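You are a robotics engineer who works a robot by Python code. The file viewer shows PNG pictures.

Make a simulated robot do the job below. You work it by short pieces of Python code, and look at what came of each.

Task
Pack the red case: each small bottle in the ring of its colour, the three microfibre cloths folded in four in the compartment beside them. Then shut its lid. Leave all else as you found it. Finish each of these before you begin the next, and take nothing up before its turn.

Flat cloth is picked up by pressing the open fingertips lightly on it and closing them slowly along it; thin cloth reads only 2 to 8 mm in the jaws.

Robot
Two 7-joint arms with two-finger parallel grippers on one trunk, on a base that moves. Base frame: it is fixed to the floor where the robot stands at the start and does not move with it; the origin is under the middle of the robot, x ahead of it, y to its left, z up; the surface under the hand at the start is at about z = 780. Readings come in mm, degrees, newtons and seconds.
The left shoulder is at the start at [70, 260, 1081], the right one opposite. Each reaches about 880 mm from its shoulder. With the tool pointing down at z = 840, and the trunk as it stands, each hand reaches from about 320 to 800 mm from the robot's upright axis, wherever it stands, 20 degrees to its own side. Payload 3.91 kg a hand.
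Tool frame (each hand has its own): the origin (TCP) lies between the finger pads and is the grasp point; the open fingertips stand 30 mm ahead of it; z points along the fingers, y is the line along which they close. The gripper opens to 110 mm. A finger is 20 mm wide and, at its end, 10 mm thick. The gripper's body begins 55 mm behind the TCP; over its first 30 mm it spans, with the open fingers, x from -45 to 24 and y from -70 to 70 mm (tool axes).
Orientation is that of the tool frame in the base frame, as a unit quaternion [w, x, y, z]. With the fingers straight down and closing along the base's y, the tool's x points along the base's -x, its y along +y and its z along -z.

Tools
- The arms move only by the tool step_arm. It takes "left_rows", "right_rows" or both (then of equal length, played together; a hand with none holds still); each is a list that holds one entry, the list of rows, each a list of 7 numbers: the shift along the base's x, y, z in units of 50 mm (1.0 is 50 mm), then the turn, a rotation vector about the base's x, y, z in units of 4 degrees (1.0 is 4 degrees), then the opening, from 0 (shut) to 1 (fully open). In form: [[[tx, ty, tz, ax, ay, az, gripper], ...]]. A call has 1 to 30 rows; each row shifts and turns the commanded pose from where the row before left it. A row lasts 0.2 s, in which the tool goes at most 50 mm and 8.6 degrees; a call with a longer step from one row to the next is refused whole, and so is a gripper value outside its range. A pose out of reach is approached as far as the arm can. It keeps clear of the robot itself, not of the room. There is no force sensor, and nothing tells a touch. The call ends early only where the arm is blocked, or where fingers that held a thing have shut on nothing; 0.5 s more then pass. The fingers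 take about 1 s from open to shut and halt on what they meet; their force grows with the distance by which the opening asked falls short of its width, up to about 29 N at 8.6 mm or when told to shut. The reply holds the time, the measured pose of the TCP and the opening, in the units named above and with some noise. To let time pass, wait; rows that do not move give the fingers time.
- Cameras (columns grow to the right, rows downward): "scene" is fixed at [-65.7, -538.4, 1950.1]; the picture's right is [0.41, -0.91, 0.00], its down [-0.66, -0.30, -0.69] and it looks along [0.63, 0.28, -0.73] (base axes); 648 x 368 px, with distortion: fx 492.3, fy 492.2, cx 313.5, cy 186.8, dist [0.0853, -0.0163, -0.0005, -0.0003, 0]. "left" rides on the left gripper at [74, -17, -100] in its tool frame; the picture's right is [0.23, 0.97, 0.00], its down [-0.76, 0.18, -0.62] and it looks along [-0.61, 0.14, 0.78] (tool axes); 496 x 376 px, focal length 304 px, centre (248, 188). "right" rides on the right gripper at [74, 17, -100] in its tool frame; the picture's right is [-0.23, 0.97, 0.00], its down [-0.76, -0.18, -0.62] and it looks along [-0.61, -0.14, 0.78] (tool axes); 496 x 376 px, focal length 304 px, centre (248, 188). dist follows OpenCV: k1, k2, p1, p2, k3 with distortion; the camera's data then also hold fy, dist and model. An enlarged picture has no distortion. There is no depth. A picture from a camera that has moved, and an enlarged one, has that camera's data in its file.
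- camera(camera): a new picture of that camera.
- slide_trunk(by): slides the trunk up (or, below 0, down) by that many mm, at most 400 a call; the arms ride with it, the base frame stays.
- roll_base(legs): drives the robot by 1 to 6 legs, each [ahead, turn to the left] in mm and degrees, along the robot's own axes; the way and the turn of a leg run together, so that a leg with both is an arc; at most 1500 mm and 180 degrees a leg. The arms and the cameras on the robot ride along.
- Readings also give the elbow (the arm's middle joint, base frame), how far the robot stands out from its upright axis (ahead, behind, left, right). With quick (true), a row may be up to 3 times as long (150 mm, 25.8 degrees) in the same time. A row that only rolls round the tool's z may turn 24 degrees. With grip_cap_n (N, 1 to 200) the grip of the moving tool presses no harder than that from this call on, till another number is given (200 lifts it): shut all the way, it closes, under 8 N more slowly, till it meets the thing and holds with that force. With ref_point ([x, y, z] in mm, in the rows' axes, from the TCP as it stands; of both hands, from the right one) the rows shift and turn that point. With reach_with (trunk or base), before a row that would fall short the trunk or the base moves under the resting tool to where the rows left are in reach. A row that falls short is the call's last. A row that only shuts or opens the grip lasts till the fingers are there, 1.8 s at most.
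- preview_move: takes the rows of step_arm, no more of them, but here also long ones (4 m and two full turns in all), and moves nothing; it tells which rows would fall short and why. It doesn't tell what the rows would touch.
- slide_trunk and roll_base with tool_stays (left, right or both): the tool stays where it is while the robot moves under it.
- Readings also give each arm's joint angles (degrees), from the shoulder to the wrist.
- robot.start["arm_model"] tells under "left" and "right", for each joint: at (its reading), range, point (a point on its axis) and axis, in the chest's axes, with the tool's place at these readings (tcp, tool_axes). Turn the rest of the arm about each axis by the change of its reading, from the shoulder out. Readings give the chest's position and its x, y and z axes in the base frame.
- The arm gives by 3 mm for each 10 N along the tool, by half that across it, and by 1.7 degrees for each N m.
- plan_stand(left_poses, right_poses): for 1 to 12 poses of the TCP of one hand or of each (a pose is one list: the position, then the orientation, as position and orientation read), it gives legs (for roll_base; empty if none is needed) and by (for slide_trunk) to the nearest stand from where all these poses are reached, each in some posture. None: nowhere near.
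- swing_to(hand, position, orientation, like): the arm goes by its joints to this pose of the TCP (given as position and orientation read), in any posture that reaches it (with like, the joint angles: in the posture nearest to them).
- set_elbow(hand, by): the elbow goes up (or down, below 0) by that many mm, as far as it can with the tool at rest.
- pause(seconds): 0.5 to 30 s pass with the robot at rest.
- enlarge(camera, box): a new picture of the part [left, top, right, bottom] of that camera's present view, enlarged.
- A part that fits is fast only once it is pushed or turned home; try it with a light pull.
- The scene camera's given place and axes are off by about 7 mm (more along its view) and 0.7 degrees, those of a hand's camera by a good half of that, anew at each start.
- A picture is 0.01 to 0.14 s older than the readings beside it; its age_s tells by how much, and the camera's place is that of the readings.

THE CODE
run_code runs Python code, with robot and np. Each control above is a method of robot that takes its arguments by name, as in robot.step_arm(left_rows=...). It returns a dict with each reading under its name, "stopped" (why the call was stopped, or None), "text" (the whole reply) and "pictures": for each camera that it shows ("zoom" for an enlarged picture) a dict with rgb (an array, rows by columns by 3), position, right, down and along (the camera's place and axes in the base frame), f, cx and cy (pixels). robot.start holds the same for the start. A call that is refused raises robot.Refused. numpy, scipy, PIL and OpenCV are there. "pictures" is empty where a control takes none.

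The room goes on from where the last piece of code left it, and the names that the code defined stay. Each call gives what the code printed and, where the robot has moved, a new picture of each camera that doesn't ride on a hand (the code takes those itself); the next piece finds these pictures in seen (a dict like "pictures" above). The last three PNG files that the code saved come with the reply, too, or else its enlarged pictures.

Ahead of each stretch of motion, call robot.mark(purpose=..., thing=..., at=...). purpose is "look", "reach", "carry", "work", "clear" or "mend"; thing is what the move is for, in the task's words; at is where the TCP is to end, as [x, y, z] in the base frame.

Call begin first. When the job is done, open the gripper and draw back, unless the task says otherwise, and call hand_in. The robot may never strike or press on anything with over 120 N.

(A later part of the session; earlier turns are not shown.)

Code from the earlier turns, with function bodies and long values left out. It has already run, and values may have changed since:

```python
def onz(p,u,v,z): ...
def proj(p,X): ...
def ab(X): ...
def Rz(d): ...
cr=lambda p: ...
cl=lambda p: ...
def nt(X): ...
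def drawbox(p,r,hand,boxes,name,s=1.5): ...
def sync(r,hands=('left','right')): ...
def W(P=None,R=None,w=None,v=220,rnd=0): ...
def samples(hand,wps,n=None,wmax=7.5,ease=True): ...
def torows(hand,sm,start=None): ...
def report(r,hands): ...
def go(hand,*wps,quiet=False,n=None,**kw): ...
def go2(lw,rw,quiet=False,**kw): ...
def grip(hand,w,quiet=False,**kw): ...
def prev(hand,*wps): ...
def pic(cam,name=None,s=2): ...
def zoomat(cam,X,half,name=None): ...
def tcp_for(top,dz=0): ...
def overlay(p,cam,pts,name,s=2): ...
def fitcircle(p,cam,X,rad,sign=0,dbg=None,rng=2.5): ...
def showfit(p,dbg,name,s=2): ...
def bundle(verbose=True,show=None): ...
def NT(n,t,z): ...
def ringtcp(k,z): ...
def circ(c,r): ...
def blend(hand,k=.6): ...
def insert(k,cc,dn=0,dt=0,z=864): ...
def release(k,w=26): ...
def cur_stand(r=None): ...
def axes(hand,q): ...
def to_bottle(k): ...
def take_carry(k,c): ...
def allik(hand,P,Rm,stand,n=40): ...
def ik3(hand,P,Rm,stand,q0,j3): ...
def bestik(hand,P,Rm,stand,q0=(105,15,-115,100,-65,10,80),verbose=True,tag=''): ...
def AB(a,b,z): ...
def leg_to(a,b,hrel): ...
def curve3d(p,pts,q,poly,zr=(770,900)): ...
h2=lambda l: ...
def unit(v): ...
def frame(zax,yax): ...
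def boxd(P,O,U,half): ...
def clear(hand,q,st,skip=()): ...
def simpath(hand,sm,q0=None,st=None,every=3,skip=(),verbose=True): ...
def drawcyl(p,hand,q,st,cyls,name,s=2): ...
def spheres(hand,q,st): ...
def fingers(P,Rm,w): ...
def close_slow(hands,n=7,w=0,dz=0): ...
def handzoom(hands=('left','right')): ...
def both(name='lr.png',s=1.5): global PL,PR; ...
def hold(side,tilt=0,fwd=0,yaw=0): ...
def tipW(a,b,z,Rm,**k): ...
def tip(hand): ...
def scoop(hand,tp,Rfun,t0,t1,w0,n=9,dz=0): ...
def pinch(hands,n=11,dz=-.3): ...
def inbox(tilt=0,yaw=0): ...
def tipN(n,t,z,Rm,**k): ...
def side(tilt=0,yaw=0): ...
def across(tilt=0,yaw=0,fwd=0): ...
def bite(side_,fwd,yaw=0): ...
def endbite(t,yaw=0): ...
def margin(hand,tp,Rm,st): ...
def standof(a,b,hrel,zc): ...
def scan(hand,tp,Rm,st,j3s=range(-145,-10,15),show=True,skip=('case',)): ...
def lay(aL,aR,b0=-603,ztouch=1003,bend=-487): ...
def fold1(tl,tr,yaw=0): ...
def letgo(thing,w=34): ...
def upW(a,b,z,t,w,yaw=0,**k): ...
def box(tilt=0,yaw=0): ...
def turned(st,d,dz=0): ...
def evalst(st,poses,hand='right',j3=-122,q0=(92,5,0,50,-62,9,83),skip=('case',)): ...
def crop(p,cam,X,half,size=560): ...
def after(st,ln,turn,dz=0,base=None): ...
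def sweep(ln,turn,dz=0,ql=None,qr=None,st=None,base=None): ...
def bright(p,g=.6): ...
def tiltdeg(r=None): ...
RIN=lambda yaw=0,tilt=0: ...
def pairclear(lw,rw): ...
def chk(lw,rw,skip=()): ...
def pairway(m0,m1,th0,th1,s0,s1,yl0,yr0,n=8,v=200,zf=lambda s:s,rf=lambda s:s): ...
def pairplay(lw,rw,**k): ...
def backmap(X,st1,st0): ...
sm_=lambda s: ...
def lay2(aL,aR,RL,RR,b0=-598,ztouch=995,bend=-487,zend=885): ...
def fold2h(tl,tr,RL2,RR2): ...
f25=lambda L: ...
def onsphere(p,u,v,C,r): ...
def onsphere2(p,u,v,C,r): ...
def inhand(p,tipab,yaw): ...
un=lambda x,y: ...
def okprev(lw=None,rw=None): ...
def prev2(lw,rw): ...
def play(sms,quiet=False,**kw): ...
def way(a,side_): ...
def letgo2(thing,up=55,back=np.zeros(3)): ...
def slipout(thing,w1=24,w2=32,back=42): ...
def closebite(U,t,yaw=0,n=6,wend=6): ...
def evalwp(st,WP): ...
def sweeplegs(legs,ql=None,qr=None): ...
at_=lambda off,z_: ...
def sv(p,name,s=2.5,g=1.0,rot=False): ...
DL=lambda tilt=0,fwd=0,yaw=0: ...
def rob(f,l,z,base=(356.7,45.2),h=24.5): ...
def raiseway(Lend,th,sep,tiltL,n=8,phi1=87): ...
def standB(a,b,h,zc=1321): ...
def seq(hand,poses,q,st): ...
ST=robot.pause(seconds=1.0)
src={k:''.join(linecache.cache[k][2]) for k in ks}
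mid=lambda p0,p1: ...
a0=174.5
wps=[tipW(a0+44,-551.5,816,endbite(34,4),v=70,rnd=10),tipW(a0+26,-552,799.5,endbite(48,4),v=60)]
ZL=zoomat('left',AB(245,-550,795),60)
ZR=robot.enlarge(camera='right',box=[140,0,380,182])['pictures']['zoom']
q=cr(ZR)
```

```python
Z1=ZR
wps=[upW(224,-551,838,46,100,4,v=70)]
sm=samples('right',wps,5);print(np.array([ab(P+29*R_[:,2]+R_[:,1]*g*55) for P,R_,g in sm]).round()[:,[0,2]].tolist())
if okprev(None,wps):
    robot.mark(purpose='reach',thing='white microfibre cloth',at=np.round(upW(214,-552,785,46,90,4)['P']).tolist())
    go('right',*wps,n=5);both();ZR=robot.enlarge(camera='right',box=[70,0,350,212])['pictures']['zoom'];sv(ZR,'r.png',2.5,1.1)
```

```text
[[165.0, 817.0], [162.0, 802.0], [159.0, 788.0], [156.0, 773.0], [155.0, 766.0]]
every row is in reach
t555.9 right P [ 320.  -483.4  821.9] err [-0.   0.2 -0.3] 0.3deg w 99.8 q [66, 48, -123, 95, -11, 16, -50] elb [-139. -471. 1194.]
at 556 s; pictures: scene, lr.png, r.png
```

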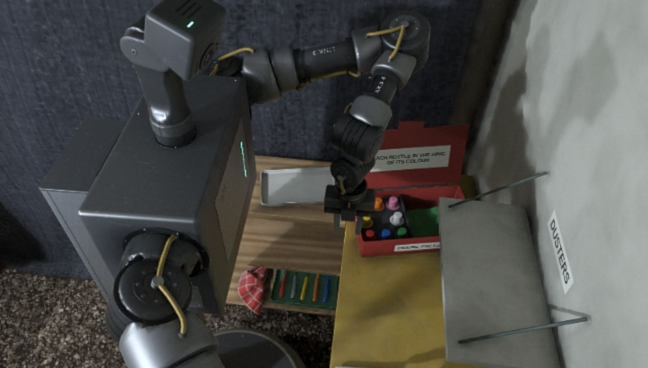

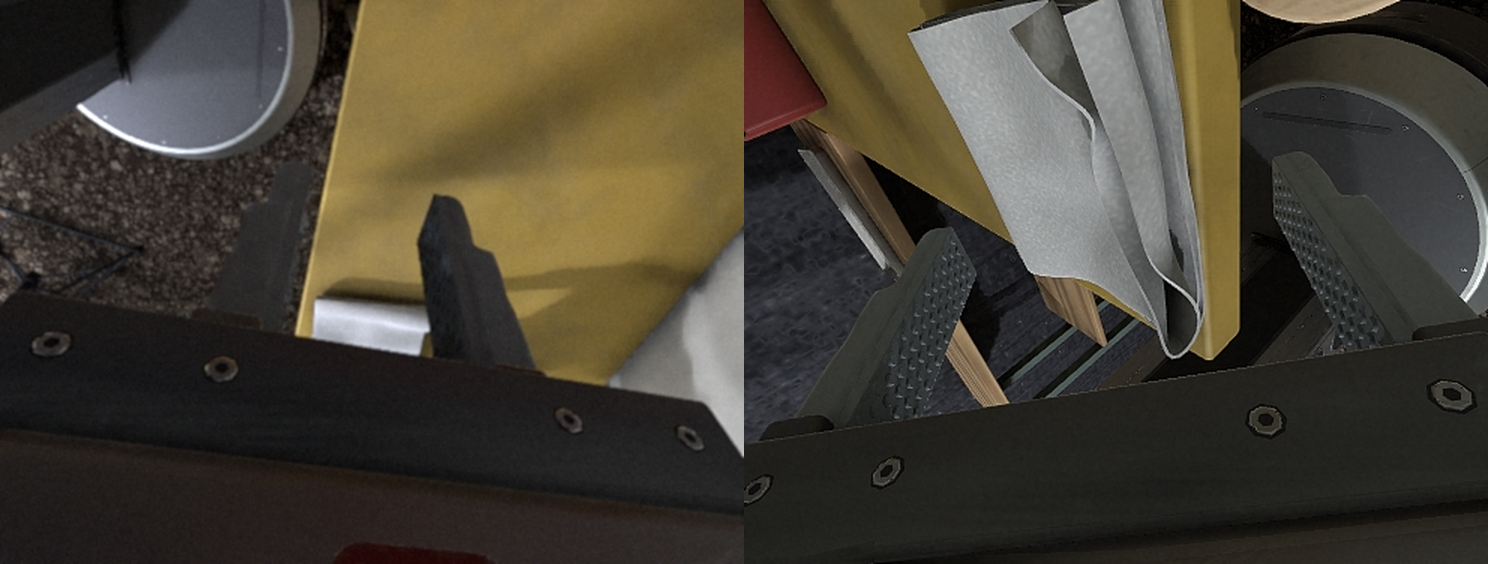

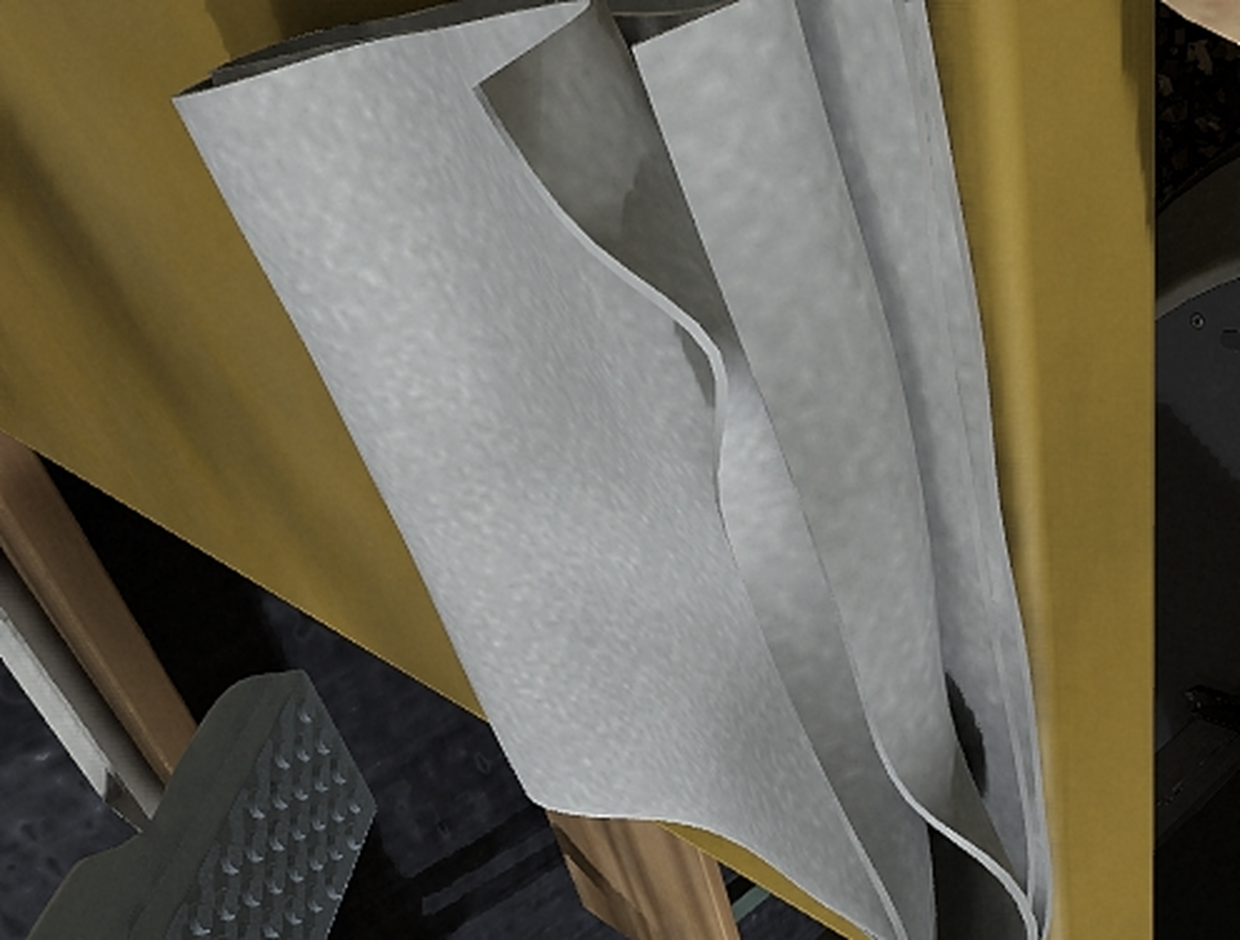

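```python
print(ab(cr(Z1)['position']),ab(cr(ZR)['position']))
print('outer');E1=curve3d(cr(Z1),f25([(468,0),(500,70),(540,130),(600,180),(660,235),(668,290),(655,380),(655,450),(680,540),(705,620)]),cr(ZR),f25([(478,88),(520,160),(570,225),(640,282),(705,340),(722,390),(720,480),(735,560),(780,680),(840,820),(895,920)]),zr=(782,845))
print('inner');E2=curve3d(cr(Z1),f25([(620,0),(655,140),(690,260),(730,400),(785,600)]),cr(ZR),f25([(633,47),(680,190),(735,335),(795,485),(840,620),(880,760),(910,800),(990,860),(1030,920)]),zr=(782,845))
print('inner bend',[ab(onz(cr(ZR),x/2.5,y/2.5,788)).round(1).tolist() for x,y in [(797,2),(850,200),(905,400),(935,600),(950,720)]])
print('lower end',[ab(onz(cr(ZR),x/2.5,y/2.5,783)).round(1).tolist() for x,y in [(925,2),(965,230),(995,470),(1020,620),(1050,850)]])
```

```text
[  77.2 -633.8  906.5] [  92.  -633.3  875.4]
outer
   [ 198.5 -609.2  811.5] 0.2
   [ 199.7 -603.   808.5] 0.2
   [ 198.7 -597.4  806. ] 0.2
   [ 193.4 -593.   804.5] 0.0
   [ 187.  -588.6  804. ] 0.1
   [ 189.6 -582.6  801.5] 0.0
   [ 195.4 -572.2  799.5] 0.0
   [ 200.4 -562.4  796.5] 0.1
   [ 195.2 -554.4  799.5] 0.0
   [ 192.4 -545.6  800. ] 0.1
inner
   [ 192.3 -606.2  800. ] 0.0
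   [ 191.9 -594.6  798.5] 0.1
   [ 190.3 -583.8  797.5] 0.0
   [ 190.2 -568.9  794.5] 0.1
   [ 181.4 -550.4  798.5] 0.1
inner bend [[185.9, -611.0, 788.0], [183.0, -595.6, 788.0], [179.5, -577.6, 788.0], [178.9, -555.3, 788.0], [179.0, -539.1, 788.0]]
lower end [[176.4, -609.7, 783.0], [174.4, -592.2, 783.0], [173.4, -569.3, 783.0], [171.8, -552.2, 783.0], [170.0, -519.6, 783.0]]
at 556 s; pictures: none, as the robot has not moved
```

```python
wps=[upW(225,-576,804,24,100,4,v=70,rnd=6),upW(216,-577,791,22,100,4,v=45,rnd=4),upW(171,-580,790.5,22,96,4,v=40,rnd=2),upW(176,-577,806,26,94,4,v=50,rnd=8),upW(208,-555,816,45,90,4,v=70)]
sm=samples('right',wps);print(np.array([np.r_[ab(P+29*R_[:,2]-R_[:,1]*g*55)[[0,2]],ab(P+29*R_[:,2]+R_[:,1]*g*55)[[0,2]]] for P,R_,g in sm]).round().tolist())
simpath('right',sm)
if okprev(None,wps):
    robot.mark(purpose='work',thing='white microfibre cloth',at=np.round(wps[2]['P']).tolist())
    go('right',*wps);both();Z1=ZR;ZR=robot.enlarge(camera='right',box=[70,0,350,212])['pictures']['zoom'];sv(ZR,'r.png',2.5,1.1)
```

```text
[[225.0, 833.0, 151.0, 765.0], [226.0, 822.0, 144.0, 764.0], [225.0, 811.0, 138.0, 763.0], [223.0, 801.0, 131.0, 761.0], [217.0, 793.0, 125.0, 755.0], [210.0, 791.0, 118.0, 754.0], [202.0, 791.0, 111.0, 754.0], [194.0, 791.0, 103.0, 754.0], [186.0, 791.0, 96.0, 754.0], [178.0, 791.0, 89.0, 754.0], [172.0, 791.0, 83.0, 755.0], [175.0, 802.0, 90.0, 762.0], [183.0, 808.0, 102.0, 762.0], [193.0, 811.0, 119.0, 757.0], [203.0, 815.0, 136.0, 754.0], [208.0, 816.0, 145.0, 752.0]]
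right rows 16 end q [  65.   47. -123.   91.  -10.   17.  -51.] elb [-136. -471. 1188.] err 0.0 [(76, 'table', 'housing', 4), (123, 'wallshelf', 'J5', 3), (143, 'rod2', 'J5', 3), (188, 'wall', 'cam', 12)]
every row is in reach
t560.3 right P [ 309.2 -490.9  803.9] err [ 0.3 -0.  -0.8] 0.3deg w 90.8 q [62, 48, -118, 91, -14, 18, -54] elb [-140. -462. 1180.]
at 560 s; pictures: scene, lr.png, r.png
```

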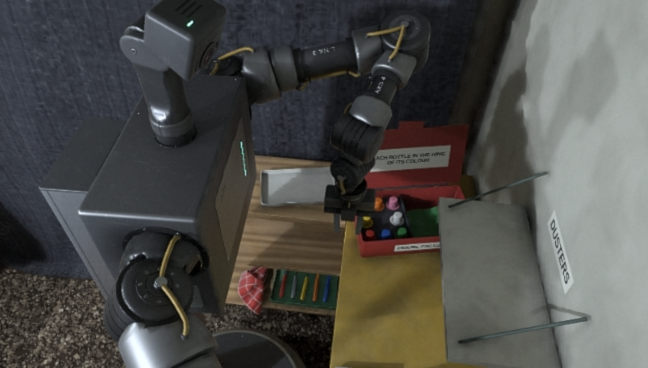

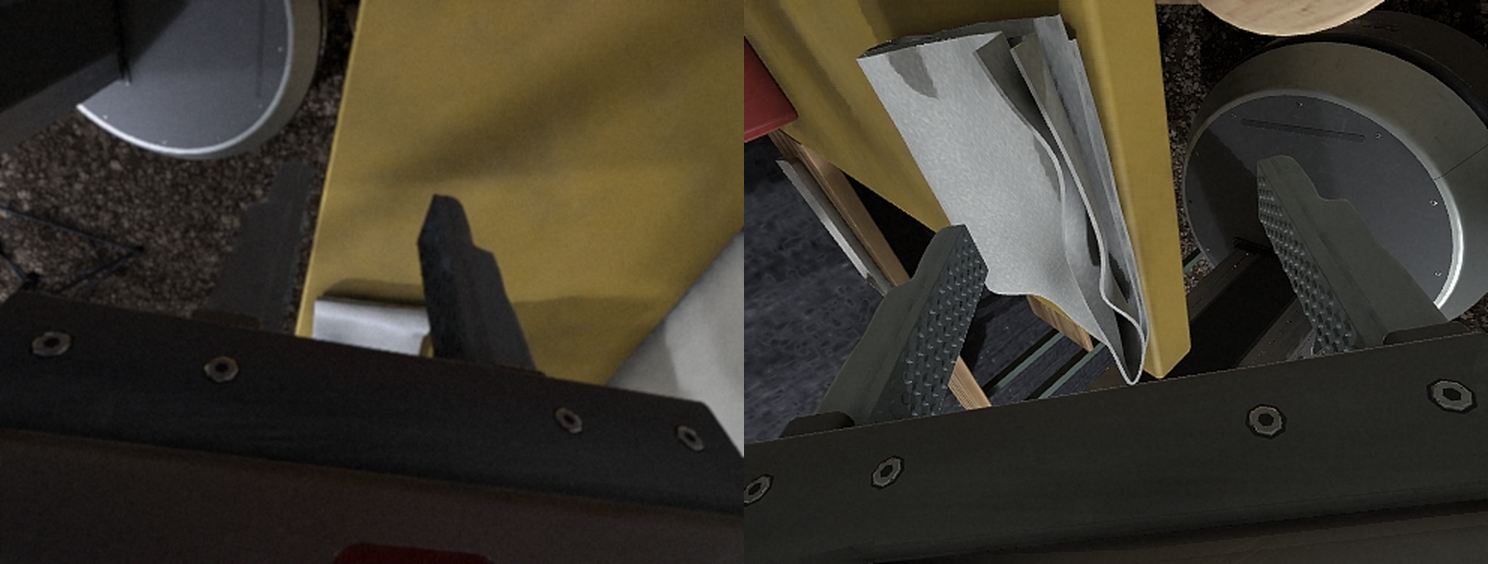

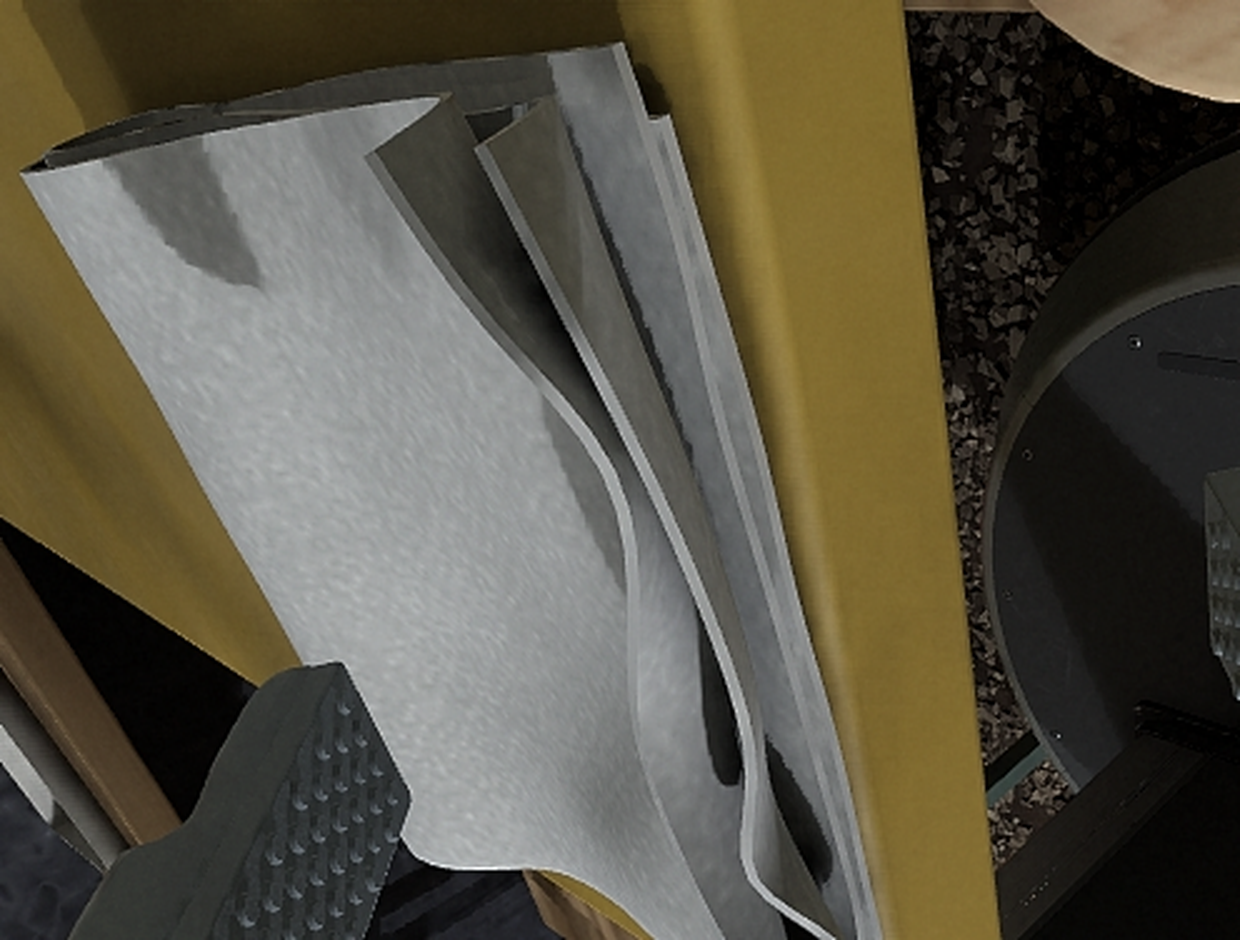

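```python
print('lower end',[ab(onz(cr(ZR),x/2.5,y/2.5,783)).round(1).tolist() for x,y in [(622,43),(668,118),(745,380),(810,650),(870,900)]])
wps=[upW(208,-553,785,46,88,4,v=60,rnd=3),upW(175,-555,785,57,70,4,v=40)]
sm=samples('right',wps);print(np.array([ab(P+29*R_[:,2]+R_[:,1]*g*55) for P,R_,g in sm]).round()[:,[0,2]].tolist())
simpath('right',sm)
if okprev(None,wps):
    robot.mark(purpose='work',thing='white microfibre cloth',at=np.round(wps[-1]['P']).tolist())
    go('right',*wps);both();ZR=robot.enlarge(camera='right',box=[80,0,400,242])['pictures']['zoom'];sv(ZR,'r.png',2.5,1.0)
```

```text
lower end [[180.0, -615.8, 783.0], [176.2, -610.4, 783.0], [173.4, -588.5, 783.0], [172.0, -559.1, 783.0], [170.3, -522.9, 783.0]]
[[145.0, 747.0], [146.0, 735.0], [147.0, 724.0], [145.0, 722.0], [142.0, 724.0], [139.0, 725.0], [137.0, 726.0]]
right rows 7 end q [  52.   46. -115.   75.   -5.   38.  -57.] elb [-131. -442. 1139.] err 0.0 [(61, 'table', 'housing', 2), (204, 'wall', 'cam', 6), (209, 'wallshelf', 'J6', 0)]
every row is in reach
t562.7 right P [ 285.6 -497.5  771.4] err [-0.1 -0.4 -0. ] 0.3deg w 70.3 q [52, 46, -115, 75, -6, 38, -57] elb [-132. -443. 1139.]
at 563 s; pictures: scene, lr.png, r.png
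```

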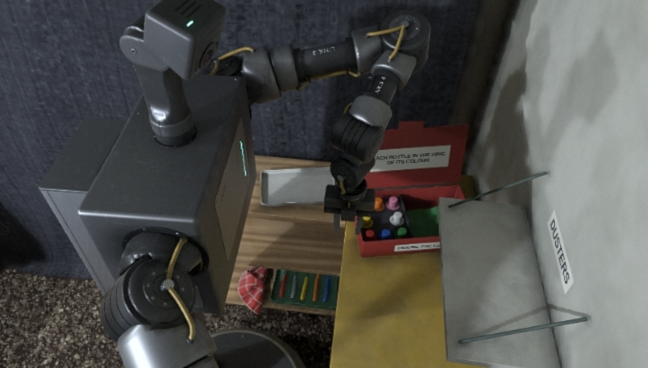

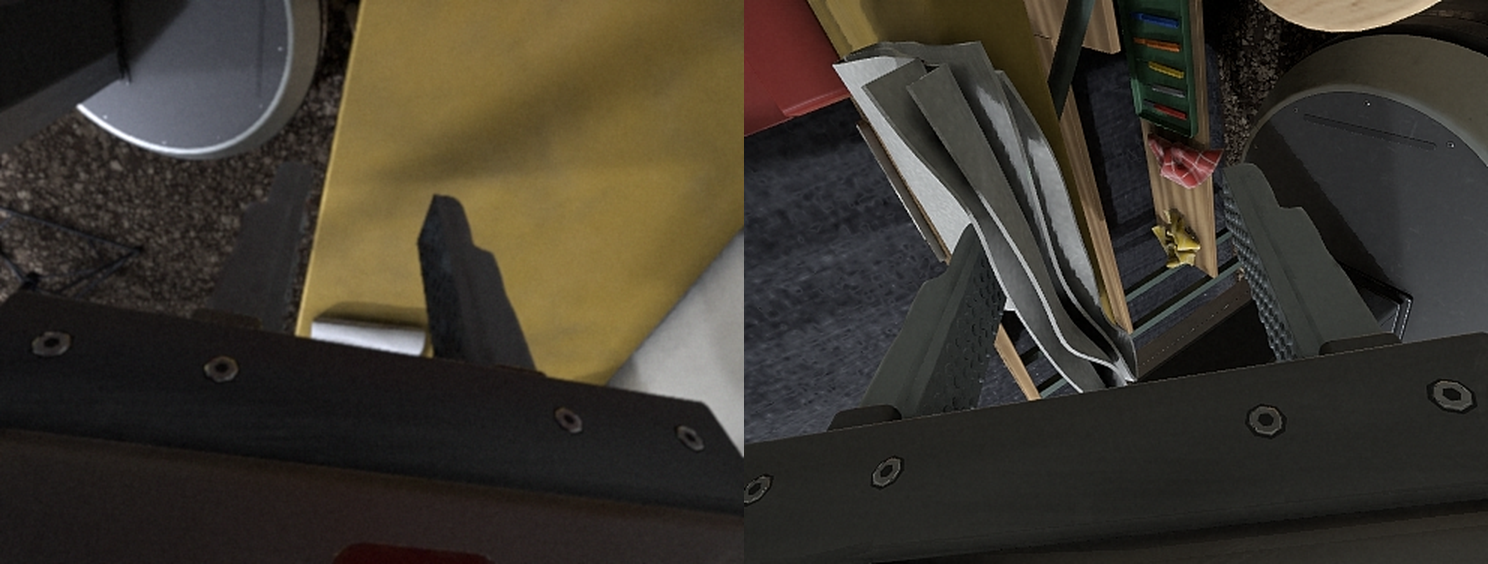

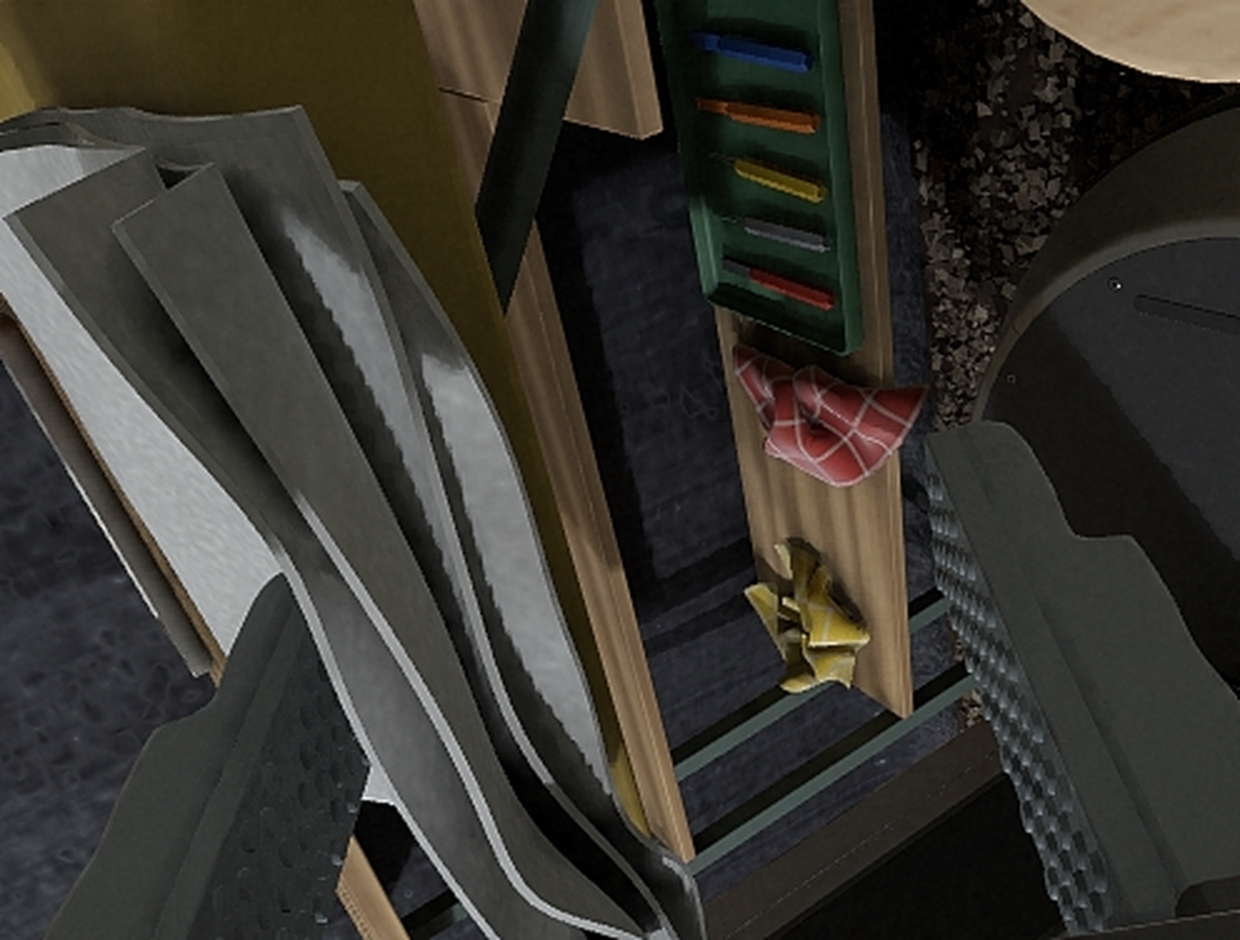

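```python
robot.mark(purpose='reach',thing='white microfibre cloth',at=np.round(upW(172.5,-555,786,57,6,4)['P']).tolist())
closebite((172.5,-555.2,786),57,4)
ZR=robot.enlarge(camera='right',box=[80,0,400,242])['pictures']['zoom'];sv(ZR,'r.png',2.5,.8)
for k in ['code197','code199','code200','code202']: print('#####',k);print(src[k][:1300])
```

```text
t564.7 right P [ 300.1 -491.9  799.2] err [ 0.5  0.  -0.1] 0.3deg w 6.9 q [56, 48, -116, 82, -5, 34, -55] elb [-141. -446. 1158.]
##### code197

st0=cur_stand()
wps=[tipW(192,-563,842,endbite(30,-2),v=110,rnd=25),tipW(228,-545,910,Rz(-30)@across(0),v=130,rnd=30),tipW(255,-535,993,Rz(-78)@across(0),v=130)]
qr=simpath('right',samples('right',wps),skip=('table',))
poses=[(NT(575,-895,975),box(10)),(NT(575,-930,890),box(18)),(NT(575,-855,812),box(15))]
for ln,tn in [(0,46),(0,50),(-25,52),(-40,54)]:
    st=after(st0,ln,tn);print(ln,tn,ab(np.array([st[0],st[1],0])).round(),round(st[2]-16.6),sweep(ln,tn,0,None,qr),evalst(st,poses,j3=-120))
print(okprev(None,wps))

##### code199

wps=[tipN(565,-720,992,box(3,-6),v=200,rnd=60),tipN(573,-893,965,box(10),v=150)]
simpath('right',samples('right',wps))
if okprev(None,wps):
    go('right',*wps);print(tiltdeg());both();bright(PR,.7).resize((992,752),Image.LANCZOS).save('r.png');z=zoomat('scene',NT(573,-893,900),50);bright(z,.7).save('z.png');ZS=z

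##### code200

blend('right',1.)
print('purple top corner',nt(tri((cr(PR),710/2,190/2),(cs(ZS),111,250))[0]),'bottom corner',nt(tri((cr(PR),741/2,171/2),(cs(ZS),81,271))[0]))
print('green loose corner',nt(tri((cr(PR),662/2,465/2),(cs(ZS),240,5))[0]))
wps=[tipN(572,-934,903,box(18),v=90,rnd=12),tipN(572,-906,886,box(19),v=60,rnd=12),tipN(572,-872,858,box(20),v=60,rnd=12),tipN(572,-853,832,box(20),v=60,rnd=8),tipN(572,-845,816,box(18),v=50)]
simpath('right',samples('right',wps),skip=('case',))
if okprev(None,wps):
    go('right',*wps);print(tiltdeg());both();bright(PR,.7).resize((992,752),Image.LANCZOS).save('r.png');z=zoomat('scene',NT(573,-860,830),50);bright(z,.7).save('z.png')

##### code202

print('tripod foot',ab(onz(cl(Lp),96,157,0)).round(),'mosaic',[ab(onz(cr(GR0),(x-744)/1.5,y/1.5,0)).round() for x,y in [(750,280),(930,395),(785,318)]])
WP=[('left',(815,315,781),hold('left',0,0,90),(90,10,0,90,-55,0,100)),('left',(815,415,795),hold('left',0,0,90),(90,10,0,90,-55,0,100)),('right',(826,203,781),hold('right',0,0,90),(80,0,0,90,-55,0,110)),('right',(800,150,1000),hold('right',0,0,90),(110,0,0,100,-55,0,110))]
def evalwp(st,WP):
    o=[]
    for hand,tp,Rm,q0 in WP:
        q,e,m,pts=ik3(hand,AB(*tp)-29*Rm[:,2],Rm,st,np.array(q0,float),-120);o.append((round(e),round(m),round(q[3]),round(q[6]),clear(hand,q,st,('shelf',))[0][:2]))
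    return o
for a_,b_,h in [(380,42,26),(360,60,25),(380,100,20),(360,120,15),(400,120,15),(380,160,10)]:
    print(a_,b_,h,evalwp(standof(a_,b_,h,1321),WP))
at 565 s; pictures: scene, r.png
```

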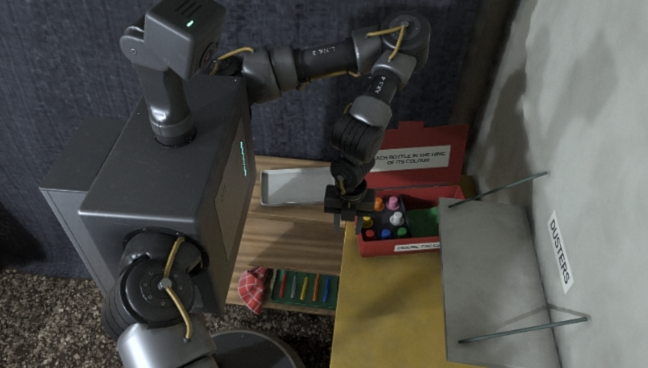

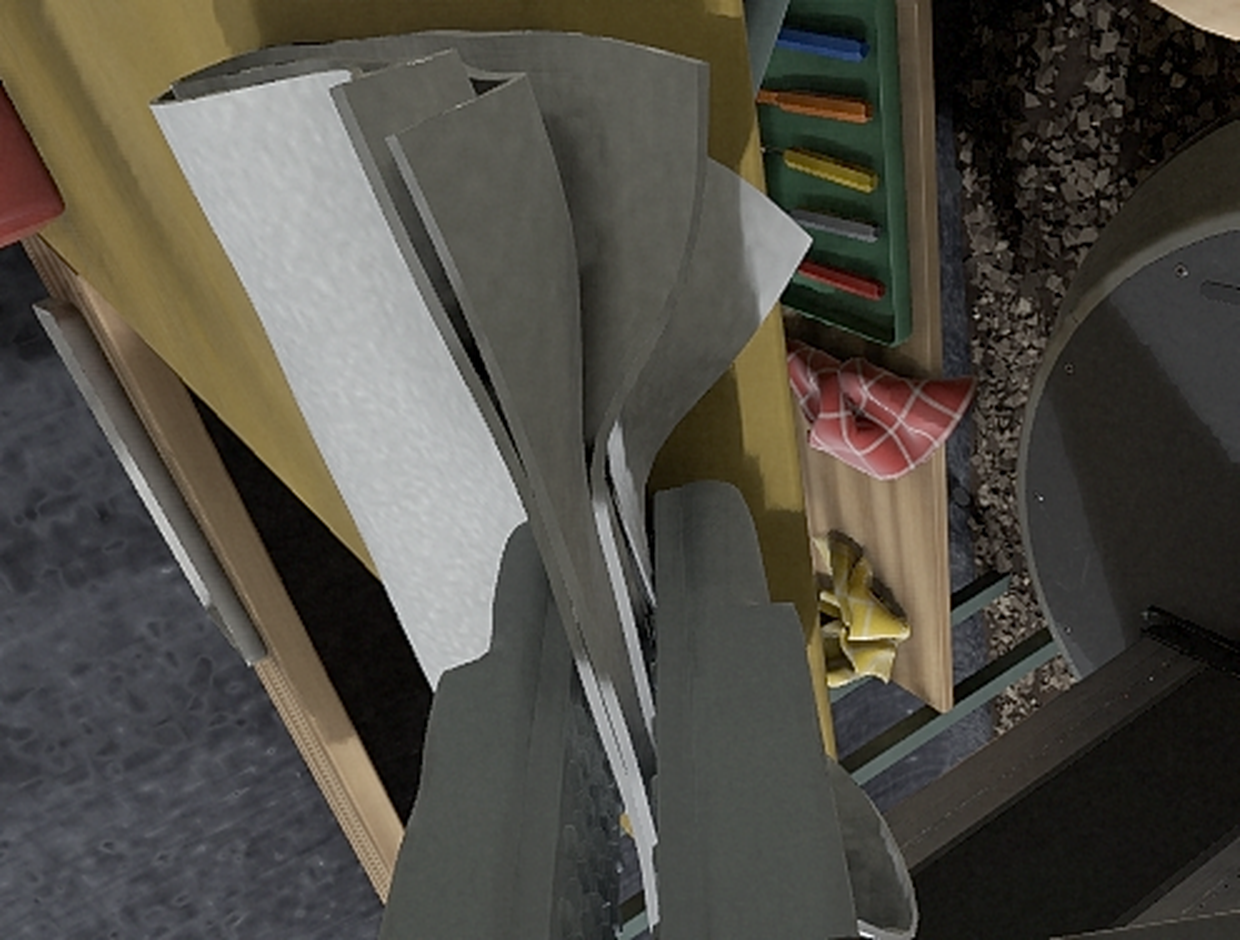

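```python
wps=[tipW(192,-552,842,endbite(30,4),v=110,rnd=25),tipW(228,-540,910,Rz(-28)@across(0),v=130,rnd=30),tipW(255,-535,1000,Rz(-78)@across(0),v=130)]
qr=simpath('right',samples('right',wps),skip=('table',))
print(sweep(-30,55,0,None,qr),sweep(-25,54,0,None,qr))
if okprev(None,wps):
    robot.mark(purpose='carry',thing='white microfibre cloth',at=NT(572,-853,853).round().tolist())
    r=go('right',*wps);both();sv(PR,'r.png',2.5,.8)
```

```text
right rows 18 end q [ 101.   17. -112.  128.  -69.   -3.   98.] elb [  44. -587. 1382.] err 0.0 [(71, 'wallshelf', 'cam', 10), (92, 'rod2', 'J5', 7), (206, 'wall', 'cam', 0)]
[(37, 'back', 'elbow'), (75, 'wallshelf', 'housing')] [(35, 'back', 'elbow'), (75, 'wallshelf', 'housing')]
every row is in reach
t568.7 right P [ 398.2 -439.4 1029. ] err [1.  0.5 0. ] 0.1deg w 4.6 q [100, 17, -110, 128, -70, -3, 98] elb [  43. -588. 1375.]
at 569 s; pictures: scene, lr.png, r.png
```

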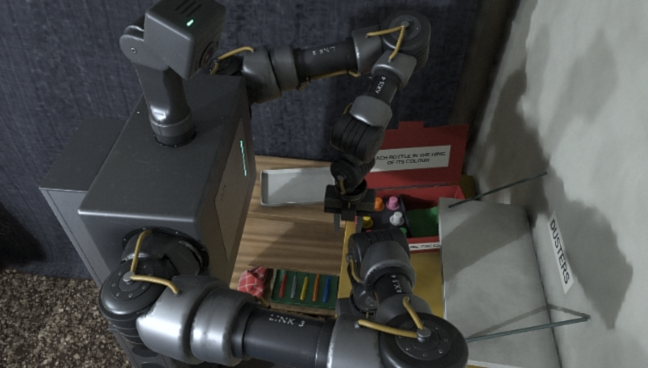

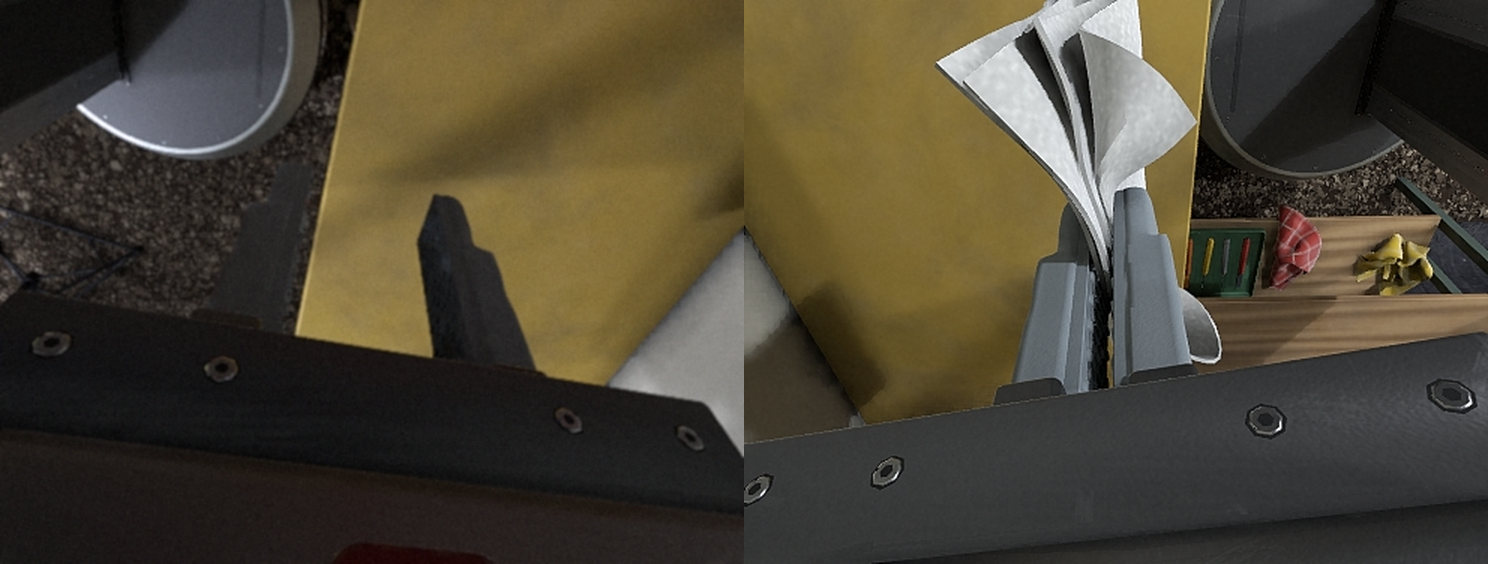

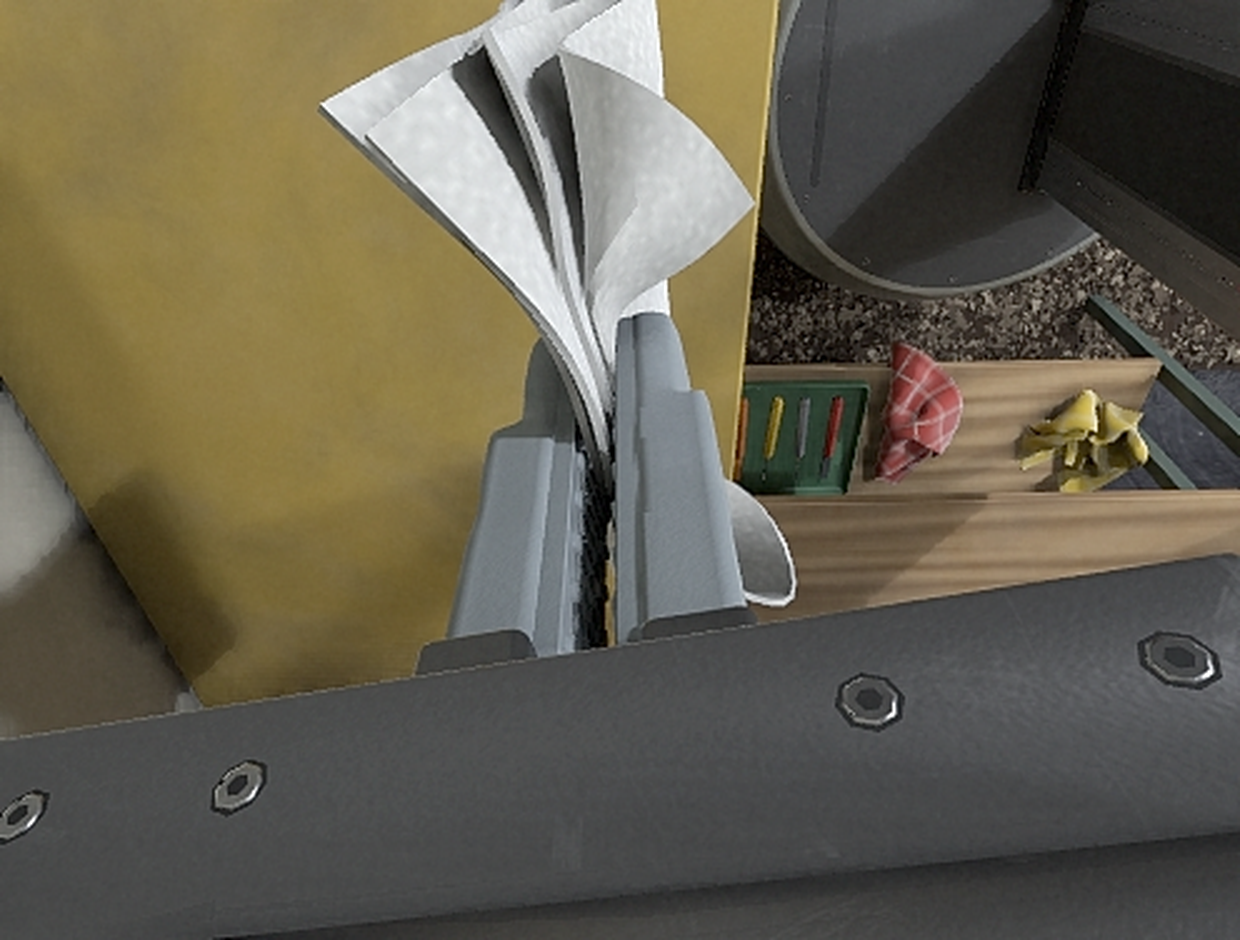

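```python
ZR=robot.enlarge(camera='right',box=[200,90,290,200])['pictures']['zoom'];sv(ZR,'r.png',2,1.3)
s_=sweep(-38,54);print(s_)
st=after(cur_stand(),-38,54);print(ab(np.array([st[0],st[1],0])).round(),round(st[2]-16.6))
qr=np.array(ST['right_joint angles'],float)
seq('right',[(*ab(NT(565,-720,1000)),box(3,-6)),(*ab(NT(573,-893,975)),box(10)),(*ab(NT(572,-940,913)),box(18)),(*ab(NT(572,-880,868)),box(20)),(*ab(NT(572,-850,824)),box(18))],qr,st)
```

```text
[(40, 'back', 'elbow'), (78, 'wallshelf', 'housing')]
[ 353. -107.    0.] -34
   (np.float64(710.4743034686596), np.float64(-576.9326339450066), np.float64(1000.0)) [  98.   21. -111.   91.  -73.    4.  119.] e 0.0 [ 504. -655. 1364.] [(114, 'lid', 'housing'), (114, 'wallshelf', 'cam')]
   (np.float64(756.603388391272), np.float64(-743.8610842589134), np.float64(975.0)) [  96.   16. -128.   55.  -62.   15.   87.] e 0.1 [ 527. -636. 1346.] [(79, 'wall', 'housing'), (79, 'wallshelf', 'cam')]
   (np.float64(766.0410184250813), np.float64(-789.9146524088942), np.float64(913.0)) [  88.   12. -134.   42.  -54.   11.   84.] e 0.0 [ 544. -617. 1288.] [(47, 'wall', 'housing'), (82, 'lid', 'housing')]
   (np.float64(752.7481085679134), np.float64(-731.4056911505604), np.float64(868.0)) [  86.   13. -131.   58.  -53.   -2.   95.] e 0.0 [ 537. -622. 1278.] [(68, 'case', 'housing'), (69, 'lid', 'housing')]
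   (np.float64(746.1016536393294), np.float64(-702.1512105213936), np.float64(824.0)) [  81.   12. -131.   57.  -51.   -4.   97.] e 0.0 [ 540. -612. 1248.] [(27, 'case', 'housing'), (57, 'lid', 'housing')]
at 569 s; pictures: r.png
```

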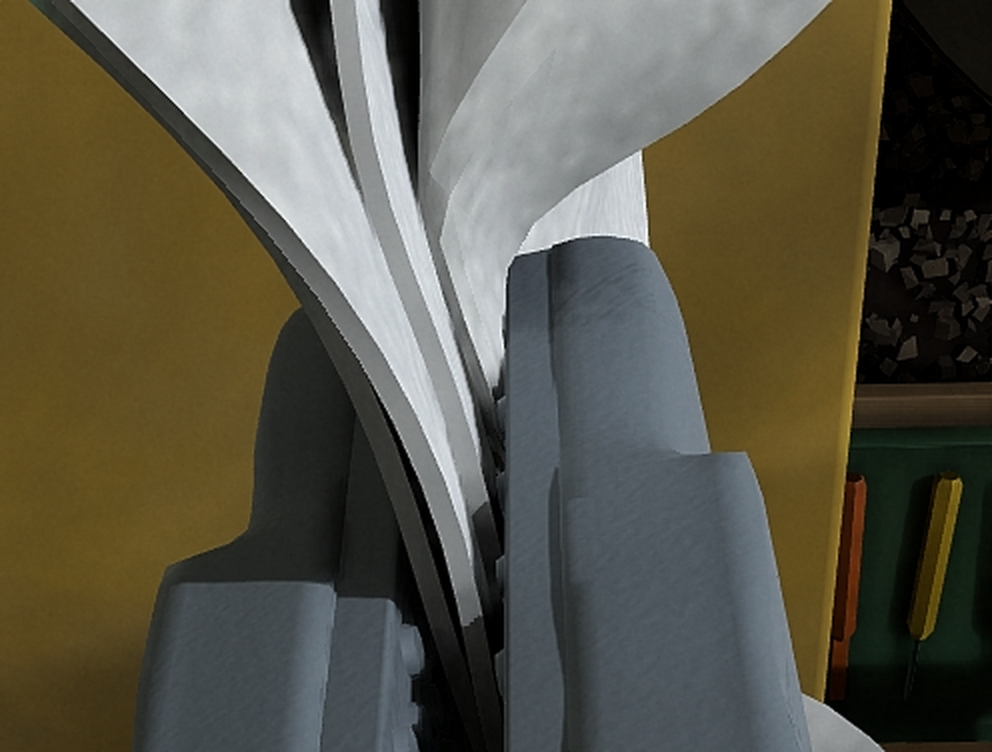

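```python
ST=robot.roll_base(legs=[[-36,54.5]]);sync(ST);print(ST['stopped'],tiltdeg(),ab(np.r_[ST['robot x, y, heading'][:2],0]),ST['robot x, y, heading'][2]-16.6,tip('left'),tip('right'),nt(AB(*tip('right'))),ST['right_width'],ab(np.array(ST['left_elbow'])))
both()
wps=[tipN(565,-720,1000,box(3,-6),v=200,rnd=60),tipN(573,-893,975,box(10),v=150)]
simpath('right',samples('right',wps));print(okprev(None,wps))
ZS=zoomat('scene',NT(573,-860,830),50);sv(ZS,'s.png',2,.7)
```

```text
None [ 0.  -0.1] [ 355.8 -110.3    0. ] -33.6 [ 718.6 -189.8 1014.9] [ 608.7 -435.4  999.7] [ 497.1 -559.4  999.7] 4.6 [ 901.3  -74.6 1401. ]
right rows 15 end q [  96.   18. -124.   57.  -64.   12.   86.] elb [ 525. -646. 1343.] err 0.0 [(66, 'wallshelf', 'cam', 11), (79, 'wall', 'housing', 14), (80, 'rod1', 'cam', 11), (103, 'tab', 'housing', 12)]
every row is in reach
True
at 573 s; pictures: scene, lr.png, s.png
```

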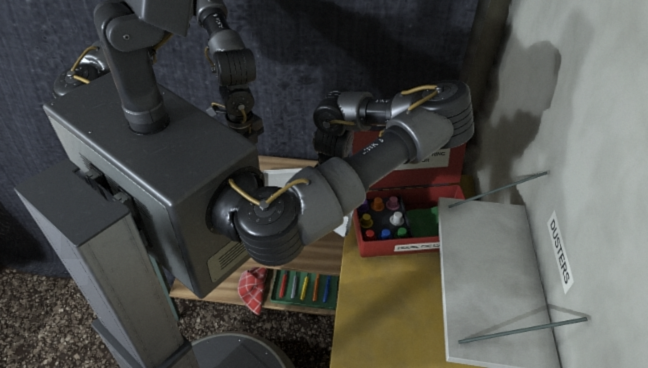

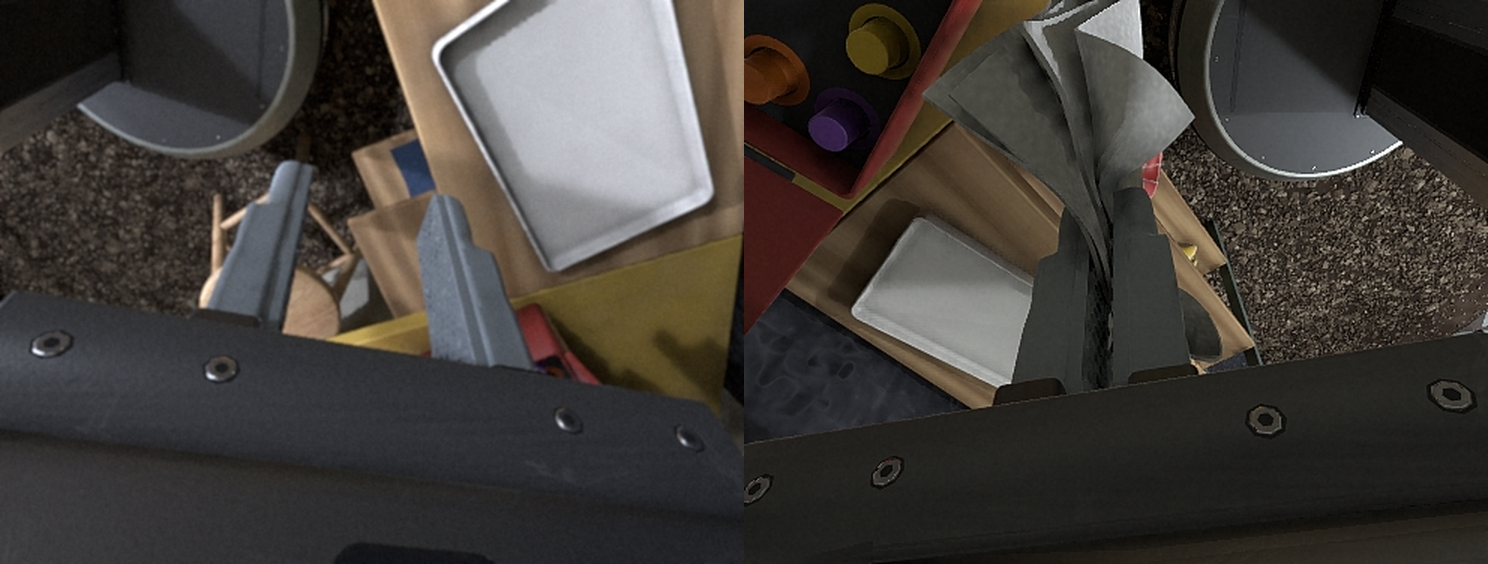

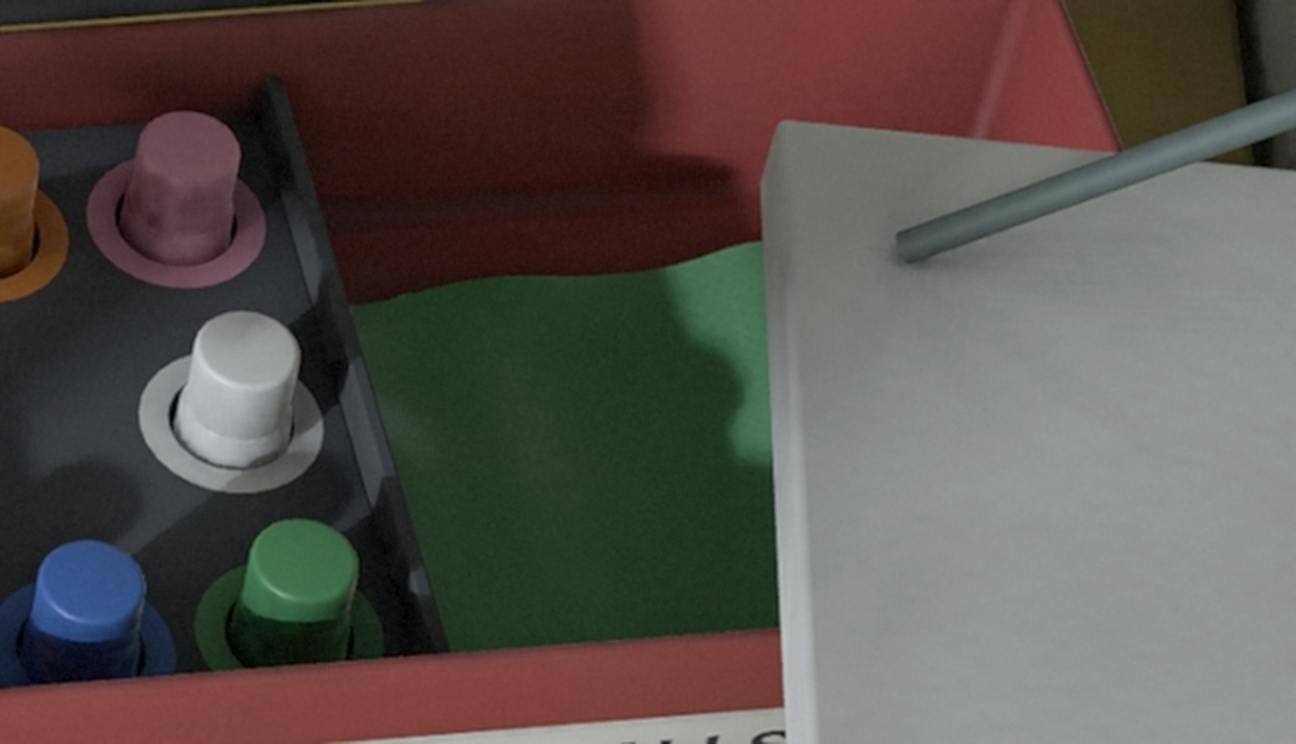

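```python
go('right',*wps);print(tiltdeg());both();sv(PR,'r.png',2.5,.7);ZS=zoomat('scene',NT(573,-893,915),50);sv(ZS,'s.png',2,.7)
```

```text
t576.7 right P [ 934.9 -491.7 1003.7] err [-0.2  0.6  0.1] 0.3deg w 4.6 q [96, 18, -126, 58, -63, 13, 87] elb [ 526. -645. 1347.]
[ 0. -0.]
at 577 s; pictures: scene, lr.png, r.png, s.png
```

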